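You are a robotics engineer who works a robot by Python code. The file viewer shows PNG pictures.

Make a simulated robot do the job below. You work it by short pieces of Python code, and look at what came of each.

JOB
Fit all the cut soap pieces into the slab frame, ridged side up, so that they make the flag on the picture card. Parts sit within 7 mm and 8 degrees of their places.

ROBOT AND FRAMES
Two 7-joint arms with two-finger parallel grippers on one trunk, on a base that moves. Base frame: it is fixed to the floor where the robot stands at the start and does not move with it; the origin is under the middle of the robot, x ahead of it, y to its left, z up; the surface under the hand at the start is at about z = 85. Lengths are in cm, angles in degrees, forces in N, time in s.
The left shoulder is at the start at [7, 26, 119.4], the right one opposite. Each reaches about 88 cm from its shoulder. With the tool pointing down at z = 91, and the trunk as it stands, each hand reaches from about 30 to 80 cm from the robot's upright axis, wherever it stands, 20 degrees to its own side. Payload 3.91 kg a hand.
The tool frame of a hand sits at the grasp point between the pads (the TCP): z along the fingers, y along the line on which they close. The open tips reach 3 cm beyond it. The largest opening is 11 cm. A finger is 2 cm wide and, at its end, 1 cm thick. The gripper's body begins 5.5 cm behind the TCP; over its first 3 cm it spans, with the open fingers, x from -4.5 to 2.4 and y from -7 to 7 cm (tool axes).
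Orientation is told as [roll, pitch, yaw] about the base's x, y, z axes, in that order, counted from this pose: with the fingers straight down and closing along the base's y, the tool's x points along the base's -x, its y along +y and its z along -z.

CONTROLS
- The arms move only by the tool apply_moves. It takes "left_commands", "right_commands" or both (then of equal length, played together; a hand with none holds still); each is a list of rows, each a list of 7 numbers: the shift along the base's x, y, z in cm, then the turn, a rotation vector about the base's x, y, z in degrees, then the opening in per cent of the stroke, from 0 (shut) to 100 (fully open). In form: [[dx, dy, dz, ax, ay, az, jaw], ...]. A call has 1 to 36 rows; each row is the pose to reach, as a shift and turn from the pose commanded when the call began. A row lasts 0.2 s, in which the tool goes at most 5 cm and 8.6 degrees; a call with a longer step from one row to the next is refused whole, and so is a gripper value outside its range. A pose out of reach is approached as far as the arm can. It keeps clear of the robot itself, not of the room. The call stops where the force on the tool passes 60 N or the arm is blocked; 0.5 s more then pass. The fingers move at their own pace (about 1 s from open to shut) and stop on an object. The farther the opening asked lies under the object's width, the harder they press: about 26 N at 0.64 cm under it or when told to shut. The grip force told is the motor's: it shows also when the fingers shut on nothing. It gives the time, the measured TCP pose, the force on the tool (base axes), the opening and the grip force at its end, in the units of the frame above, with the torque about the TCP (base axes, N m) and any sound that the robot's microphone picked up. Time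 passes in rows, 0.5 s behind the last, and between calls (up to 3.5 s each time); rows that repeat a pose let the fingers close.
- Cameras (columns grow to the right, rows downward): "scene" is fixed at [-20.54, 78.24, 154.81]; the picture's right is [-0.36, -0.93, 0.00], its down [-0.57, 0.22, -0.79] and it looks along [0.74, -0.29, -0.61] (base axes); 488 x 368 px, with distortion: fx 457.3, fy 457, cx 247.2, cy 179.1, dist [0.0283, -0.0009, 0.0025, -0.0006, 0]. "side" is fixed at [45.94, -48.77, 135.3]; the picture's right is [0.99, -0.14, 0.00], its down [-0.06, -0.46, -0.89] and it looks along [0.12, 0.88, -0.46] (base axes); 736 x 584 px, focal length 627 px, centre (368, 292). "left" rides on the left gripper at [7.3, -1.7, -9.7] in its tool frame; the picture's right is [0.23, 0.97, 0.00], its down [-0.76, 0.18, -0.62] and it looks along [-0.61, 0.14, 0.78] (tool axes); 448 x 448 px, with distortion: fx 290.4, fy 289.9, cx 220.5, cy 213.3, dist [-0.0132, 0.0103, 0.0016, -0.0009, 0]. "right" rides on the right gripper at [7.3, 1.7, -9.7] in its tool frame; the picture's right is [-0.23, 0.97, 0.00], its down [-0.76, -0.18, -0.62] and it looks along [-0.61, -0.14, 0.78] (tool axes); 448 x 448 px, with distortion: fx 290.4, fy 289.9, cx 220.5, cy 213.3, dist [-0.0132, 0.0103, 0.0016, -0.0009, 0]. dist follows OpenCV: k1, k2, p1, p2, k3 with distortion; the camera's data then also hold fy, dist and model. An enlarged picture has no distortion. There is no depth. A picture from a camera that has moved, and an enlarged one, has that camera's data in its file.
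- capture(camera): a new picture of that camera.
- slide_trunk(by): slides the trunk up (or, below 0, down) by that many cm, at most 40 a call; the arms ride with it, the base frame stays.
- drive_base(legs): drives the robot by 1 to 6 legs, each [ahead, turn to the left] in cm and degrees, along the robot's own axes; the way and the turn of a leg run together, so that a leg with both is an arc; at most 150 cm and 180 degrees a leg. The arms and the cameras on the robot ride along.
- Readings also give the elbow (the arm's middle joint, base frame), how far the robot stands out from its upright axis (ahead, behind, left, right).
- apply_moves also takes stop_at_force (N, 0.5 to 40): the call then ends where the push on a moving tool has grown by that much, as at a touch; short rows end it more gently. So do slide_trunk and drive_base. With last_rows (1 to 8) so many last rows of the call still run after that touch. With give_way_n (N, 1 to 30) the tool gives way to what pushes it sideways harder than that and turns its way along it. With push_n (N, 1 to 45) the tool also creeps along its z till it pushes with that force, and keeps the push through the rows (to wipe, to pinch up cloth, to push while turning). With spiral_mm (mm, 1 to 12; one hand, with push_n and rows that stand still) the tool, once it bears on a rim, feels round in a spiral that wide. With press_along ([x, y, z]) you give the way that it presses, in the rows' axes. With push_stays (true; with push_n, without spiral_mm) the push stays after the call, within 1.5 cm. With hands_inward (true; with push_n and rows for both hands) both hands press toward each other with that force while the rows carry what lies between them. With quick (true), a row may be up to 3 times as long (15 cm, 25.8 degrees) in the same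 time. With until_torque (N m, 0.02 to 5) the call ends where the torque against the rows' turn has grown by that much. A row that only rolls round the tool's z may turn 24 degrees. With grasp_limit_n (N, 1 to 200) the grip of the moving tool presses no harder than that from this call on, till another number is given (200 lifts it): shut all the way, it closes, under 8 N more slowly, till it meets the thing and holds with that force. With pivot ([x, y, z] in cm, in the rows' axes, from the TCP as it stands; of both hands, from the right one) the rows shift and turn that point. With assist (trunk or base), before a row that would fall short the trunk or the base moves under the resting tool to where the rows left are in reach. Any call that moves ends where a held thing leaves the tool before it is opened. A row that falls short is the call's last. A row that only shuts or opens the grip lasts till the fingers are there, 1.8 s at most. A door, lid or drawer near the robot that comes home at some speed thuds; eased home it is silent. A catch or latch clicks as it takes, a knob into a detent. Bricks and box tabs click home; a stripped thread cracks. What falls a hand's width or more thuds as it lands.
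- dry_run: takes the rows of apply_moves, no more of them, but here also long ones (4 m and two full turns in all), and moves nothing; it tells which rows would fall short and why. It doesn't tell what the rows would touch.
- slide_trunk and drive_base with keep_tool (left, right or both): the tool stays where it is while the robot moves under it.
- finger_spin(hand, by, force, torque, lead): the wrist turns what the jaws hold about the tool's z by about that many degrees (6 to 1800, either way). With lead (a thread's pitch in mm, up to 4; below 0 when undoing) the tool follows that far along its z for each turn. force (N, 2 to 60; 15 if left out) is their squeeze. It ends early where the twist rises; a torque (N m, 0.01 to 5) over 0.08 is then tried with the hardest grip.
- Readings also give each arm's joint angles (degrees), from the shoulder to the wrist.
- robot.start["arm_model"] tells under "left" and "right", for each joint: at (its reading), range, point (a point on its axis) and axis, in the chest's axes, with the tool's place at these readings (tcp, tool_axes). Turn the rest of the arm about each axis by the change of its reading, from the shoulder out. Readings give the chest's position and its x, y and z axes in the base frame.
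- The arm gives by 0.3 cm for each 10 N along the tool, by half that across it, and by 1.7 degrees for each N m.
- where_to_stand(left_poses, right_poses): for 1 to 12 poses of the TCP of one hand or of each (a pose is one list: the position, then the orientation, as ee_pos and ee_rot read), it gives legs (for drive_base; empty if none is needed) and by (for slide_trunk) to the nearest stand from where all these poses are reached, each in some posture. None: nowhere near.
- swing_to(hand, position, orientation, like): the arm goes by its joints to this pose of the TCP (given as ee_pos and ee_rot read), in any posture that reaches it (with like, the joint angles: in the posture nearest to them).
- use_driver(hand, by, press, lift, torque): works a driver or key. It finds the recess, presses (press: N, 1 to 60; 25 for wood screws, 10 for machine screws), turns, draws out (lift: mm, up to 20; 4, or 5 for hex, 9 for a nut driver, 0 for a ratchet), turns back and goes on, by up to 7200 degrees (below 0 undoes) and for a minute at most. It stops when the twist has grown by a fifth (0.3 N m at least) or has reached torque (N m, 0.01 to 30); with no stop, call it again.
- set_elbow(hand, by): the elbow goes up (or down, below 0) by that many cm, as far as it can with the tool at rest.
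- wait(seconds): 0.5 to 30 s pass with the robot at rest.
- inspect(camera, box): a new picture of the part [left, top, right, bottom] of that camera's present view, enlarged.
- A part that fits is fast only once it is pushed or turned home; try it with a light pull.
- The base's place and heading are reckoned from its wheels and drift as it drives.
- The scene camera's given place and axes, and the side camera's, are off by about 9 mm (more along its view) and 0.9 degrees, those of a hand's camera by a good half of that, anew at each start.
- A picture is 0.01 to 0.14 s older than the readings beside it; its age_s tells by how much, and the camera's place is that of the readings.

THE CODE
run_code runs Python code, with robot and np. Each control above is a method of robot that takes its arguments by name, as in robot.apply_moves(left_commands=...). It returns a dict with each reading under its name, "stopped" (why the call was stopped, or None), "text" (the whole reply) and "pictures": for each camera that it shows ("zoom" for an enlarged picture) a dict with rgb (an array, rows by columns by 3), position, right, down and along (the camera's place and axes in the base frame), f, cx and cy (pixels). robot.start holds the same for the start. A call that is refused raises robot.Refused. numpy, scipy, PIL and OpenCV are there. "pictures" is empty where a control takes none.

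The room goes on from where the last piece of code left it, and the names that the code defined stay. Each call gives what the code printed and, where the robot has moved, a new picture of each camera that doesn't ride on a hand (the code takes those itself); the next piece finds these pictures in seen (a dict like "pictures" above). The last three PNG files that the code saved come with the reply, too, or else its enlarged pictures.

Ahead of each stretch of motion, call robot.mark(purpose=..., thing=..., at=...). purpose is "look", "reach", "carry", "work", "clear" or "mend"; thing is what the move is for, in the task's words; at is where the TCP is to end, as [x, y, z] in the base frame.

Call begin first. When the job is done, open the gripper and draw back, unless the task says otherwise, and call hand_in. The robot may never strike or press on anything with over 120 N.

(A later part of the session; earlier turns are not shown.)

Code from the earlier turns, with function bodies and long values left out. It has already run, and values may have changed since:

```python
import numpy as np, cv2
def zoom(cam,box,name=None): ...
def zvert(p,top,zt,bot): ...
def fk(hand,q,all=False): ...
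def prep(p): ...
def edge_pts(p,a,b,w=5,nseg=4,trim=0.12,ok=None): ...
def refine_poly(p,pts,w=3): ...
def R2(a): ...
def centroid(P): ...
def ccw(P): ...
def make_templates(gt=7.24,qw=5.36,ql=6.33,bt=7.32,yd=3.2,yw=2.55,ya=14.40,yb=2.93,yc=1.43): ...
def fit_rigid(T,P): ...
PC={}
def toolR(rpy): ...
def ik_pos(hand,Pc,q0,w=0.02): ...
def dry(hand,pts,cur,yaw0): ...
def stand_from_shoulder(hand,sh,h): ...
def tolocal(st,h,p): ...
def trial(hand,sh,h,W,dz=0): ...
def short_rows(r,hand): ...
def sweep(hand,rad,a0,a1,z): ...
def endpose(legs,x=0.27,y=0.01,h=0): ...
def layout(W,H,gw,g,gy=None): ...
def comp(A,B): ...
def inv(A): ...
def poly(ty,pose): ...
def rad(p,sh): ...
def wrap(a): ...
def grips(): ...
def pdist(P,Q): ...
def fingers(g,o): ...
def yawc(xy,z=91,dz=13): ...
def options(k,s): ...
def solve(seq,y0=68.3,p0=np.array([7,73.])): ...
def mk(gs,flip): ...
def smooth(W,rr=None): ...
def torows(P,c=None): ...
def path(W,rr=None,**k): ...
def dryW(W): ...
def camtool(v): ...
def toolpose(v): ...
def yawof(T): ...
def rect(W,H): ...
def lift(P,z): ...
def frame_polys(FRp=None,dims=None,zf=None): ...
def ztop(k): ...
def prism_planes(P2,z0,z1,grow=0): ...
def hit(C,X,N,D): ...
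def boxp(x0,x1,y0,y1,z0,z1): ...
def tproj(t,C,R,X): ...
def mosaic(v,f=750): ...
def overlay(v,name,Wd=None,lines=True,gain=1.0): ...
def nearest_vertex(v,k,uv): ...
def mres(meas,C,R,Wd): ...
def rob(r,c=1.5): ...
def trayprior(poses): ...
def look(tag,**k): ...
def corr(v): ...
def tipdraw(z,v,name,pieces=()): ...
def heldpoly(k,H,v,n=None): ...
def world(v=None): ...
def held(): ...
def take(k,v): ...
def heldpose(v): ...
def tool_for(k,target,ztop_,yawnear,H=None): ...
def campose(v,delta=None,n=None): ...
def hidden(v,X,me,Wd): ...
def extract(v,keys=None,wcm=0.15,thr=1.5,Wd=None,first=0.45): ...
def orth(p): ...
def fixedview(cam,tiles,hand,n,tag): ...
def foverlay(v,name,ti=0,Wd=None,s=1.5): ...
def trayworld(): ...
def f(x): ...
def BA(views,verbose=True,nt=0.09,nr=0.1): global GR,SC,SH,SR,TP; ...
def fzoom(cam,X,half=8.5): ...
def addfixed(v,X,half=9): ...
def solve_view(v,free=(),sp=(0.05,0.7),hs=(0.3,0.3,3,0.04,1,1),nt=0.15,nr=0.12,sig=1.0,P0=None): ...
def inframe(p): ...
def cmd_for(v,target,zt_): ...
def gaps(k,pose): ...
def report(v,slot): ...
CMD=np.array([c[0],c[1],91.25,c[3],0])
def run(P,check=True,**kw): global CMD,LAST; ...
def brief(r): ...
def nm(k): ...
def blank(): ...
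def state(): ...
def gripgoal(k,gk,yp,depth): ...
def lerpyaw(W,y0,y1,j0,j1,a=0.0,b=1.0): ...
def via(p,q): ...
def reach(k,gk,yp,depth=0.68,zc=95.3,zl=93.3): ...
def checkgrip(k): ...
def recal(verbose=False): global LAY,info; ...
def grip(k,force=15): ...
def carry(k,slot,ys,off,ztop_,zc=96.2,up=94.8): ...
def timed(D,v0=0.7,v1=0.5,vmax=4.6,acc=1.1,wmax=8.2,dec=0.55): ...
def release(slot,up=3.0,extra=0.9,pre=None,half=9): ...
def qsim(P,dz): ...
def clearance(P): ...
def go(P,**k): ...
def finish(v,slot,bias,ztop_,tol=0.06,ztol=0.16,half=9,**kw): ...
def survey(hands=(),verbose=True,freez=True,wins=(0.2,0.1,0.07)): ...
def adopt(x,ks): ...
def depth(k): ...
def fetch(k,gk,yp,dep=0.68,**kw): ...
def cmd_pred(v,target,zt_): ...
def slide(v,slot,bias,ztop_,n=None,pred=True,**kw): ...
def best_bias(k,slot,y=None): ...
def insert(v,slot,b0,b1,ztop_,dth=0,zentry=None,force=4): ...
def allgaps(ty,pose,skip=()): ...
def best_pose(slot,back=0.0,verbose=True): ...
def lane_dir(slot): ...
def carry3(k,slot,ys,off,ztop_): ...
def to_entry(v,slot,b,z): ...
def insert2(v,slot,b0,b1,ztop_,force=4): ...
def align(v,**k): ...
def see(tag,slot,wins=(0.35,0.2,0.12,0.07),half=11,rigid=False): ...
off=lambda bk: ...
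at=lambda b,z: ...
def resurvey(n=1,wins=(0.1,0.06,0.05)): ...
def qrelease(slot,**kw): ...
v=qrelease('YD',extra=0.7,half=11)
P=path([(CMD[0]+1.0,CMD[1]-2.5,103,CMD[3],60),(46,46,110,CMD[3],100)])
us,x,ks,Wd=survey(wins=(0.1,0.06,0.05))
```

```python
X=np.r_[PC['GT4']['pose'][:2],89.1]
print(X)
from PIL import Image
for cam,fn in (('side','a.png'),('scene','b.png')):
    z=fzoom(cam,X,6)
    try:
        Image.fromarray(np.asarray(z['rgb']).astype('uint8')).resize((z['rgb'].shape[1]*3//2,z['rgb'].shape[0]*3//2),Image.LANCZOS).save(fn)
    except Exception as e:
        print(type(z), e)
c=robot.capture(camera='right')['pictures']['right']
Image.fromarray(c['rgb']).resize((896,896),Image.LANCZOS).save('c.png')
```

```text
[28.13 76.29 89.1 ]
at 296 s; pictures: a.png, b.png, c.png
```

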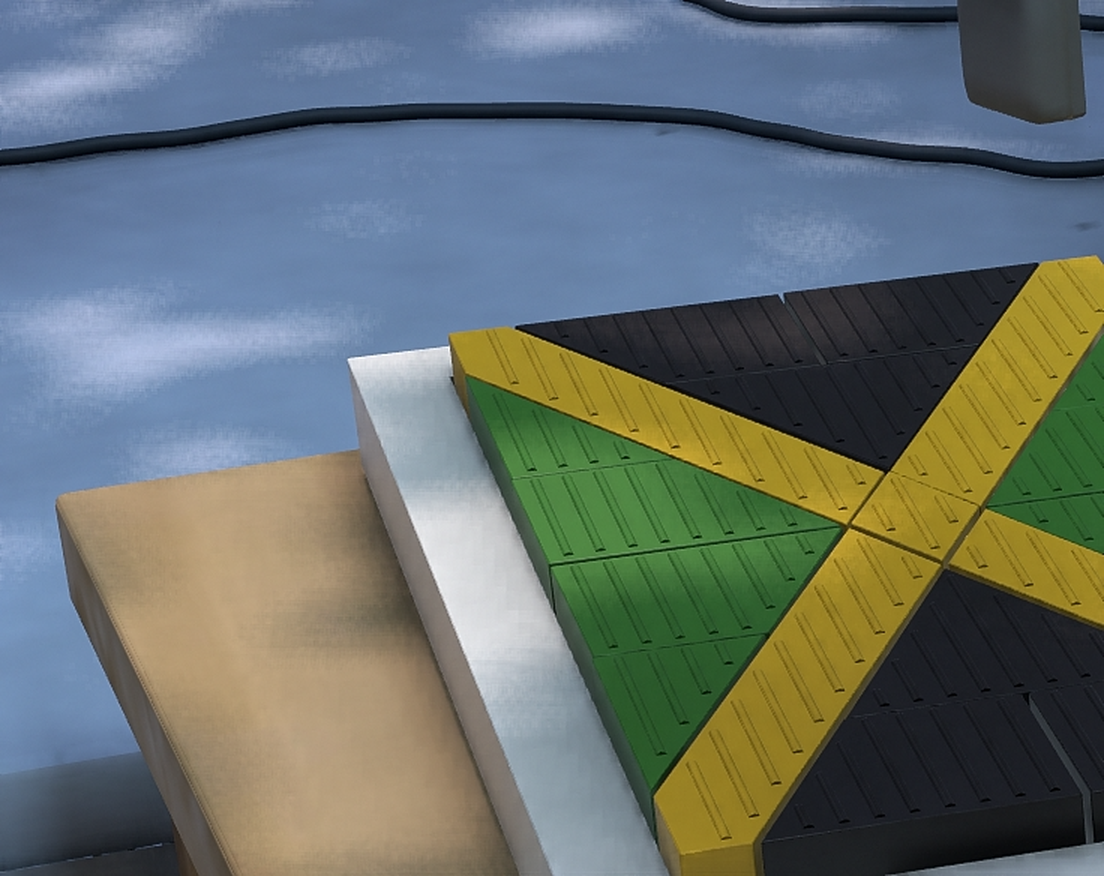

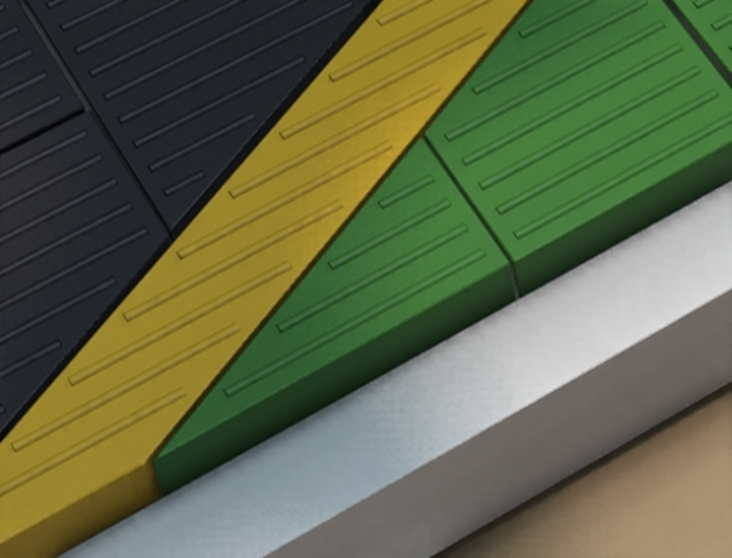

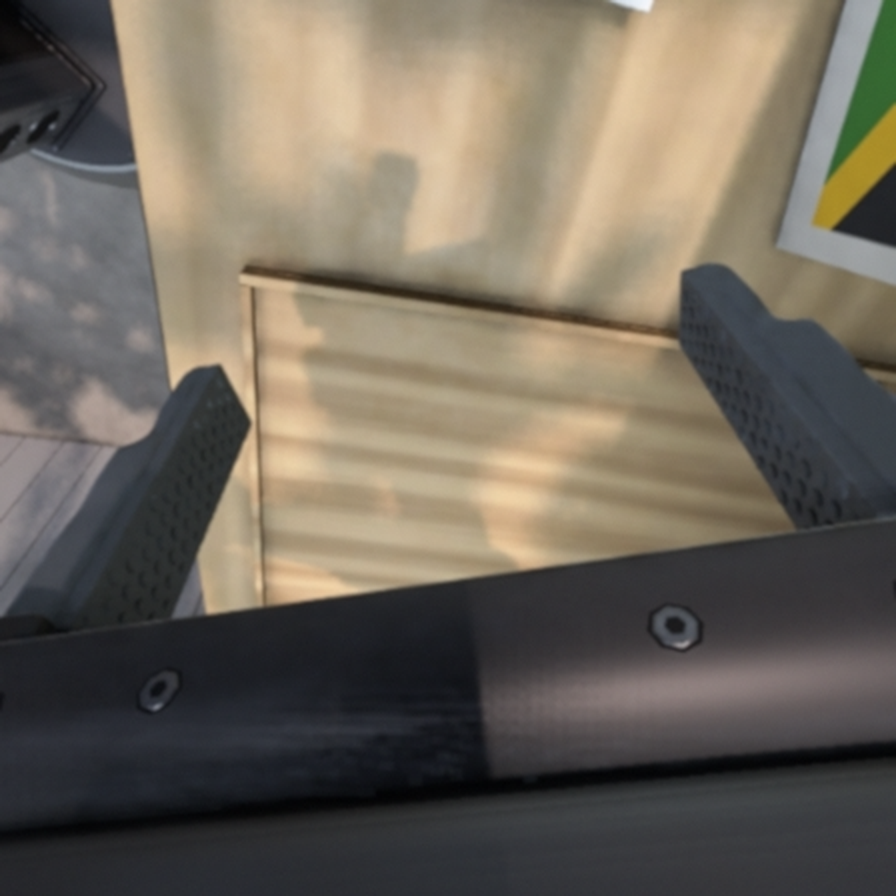

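Request:
hand_in()

```text
Handed in.
```

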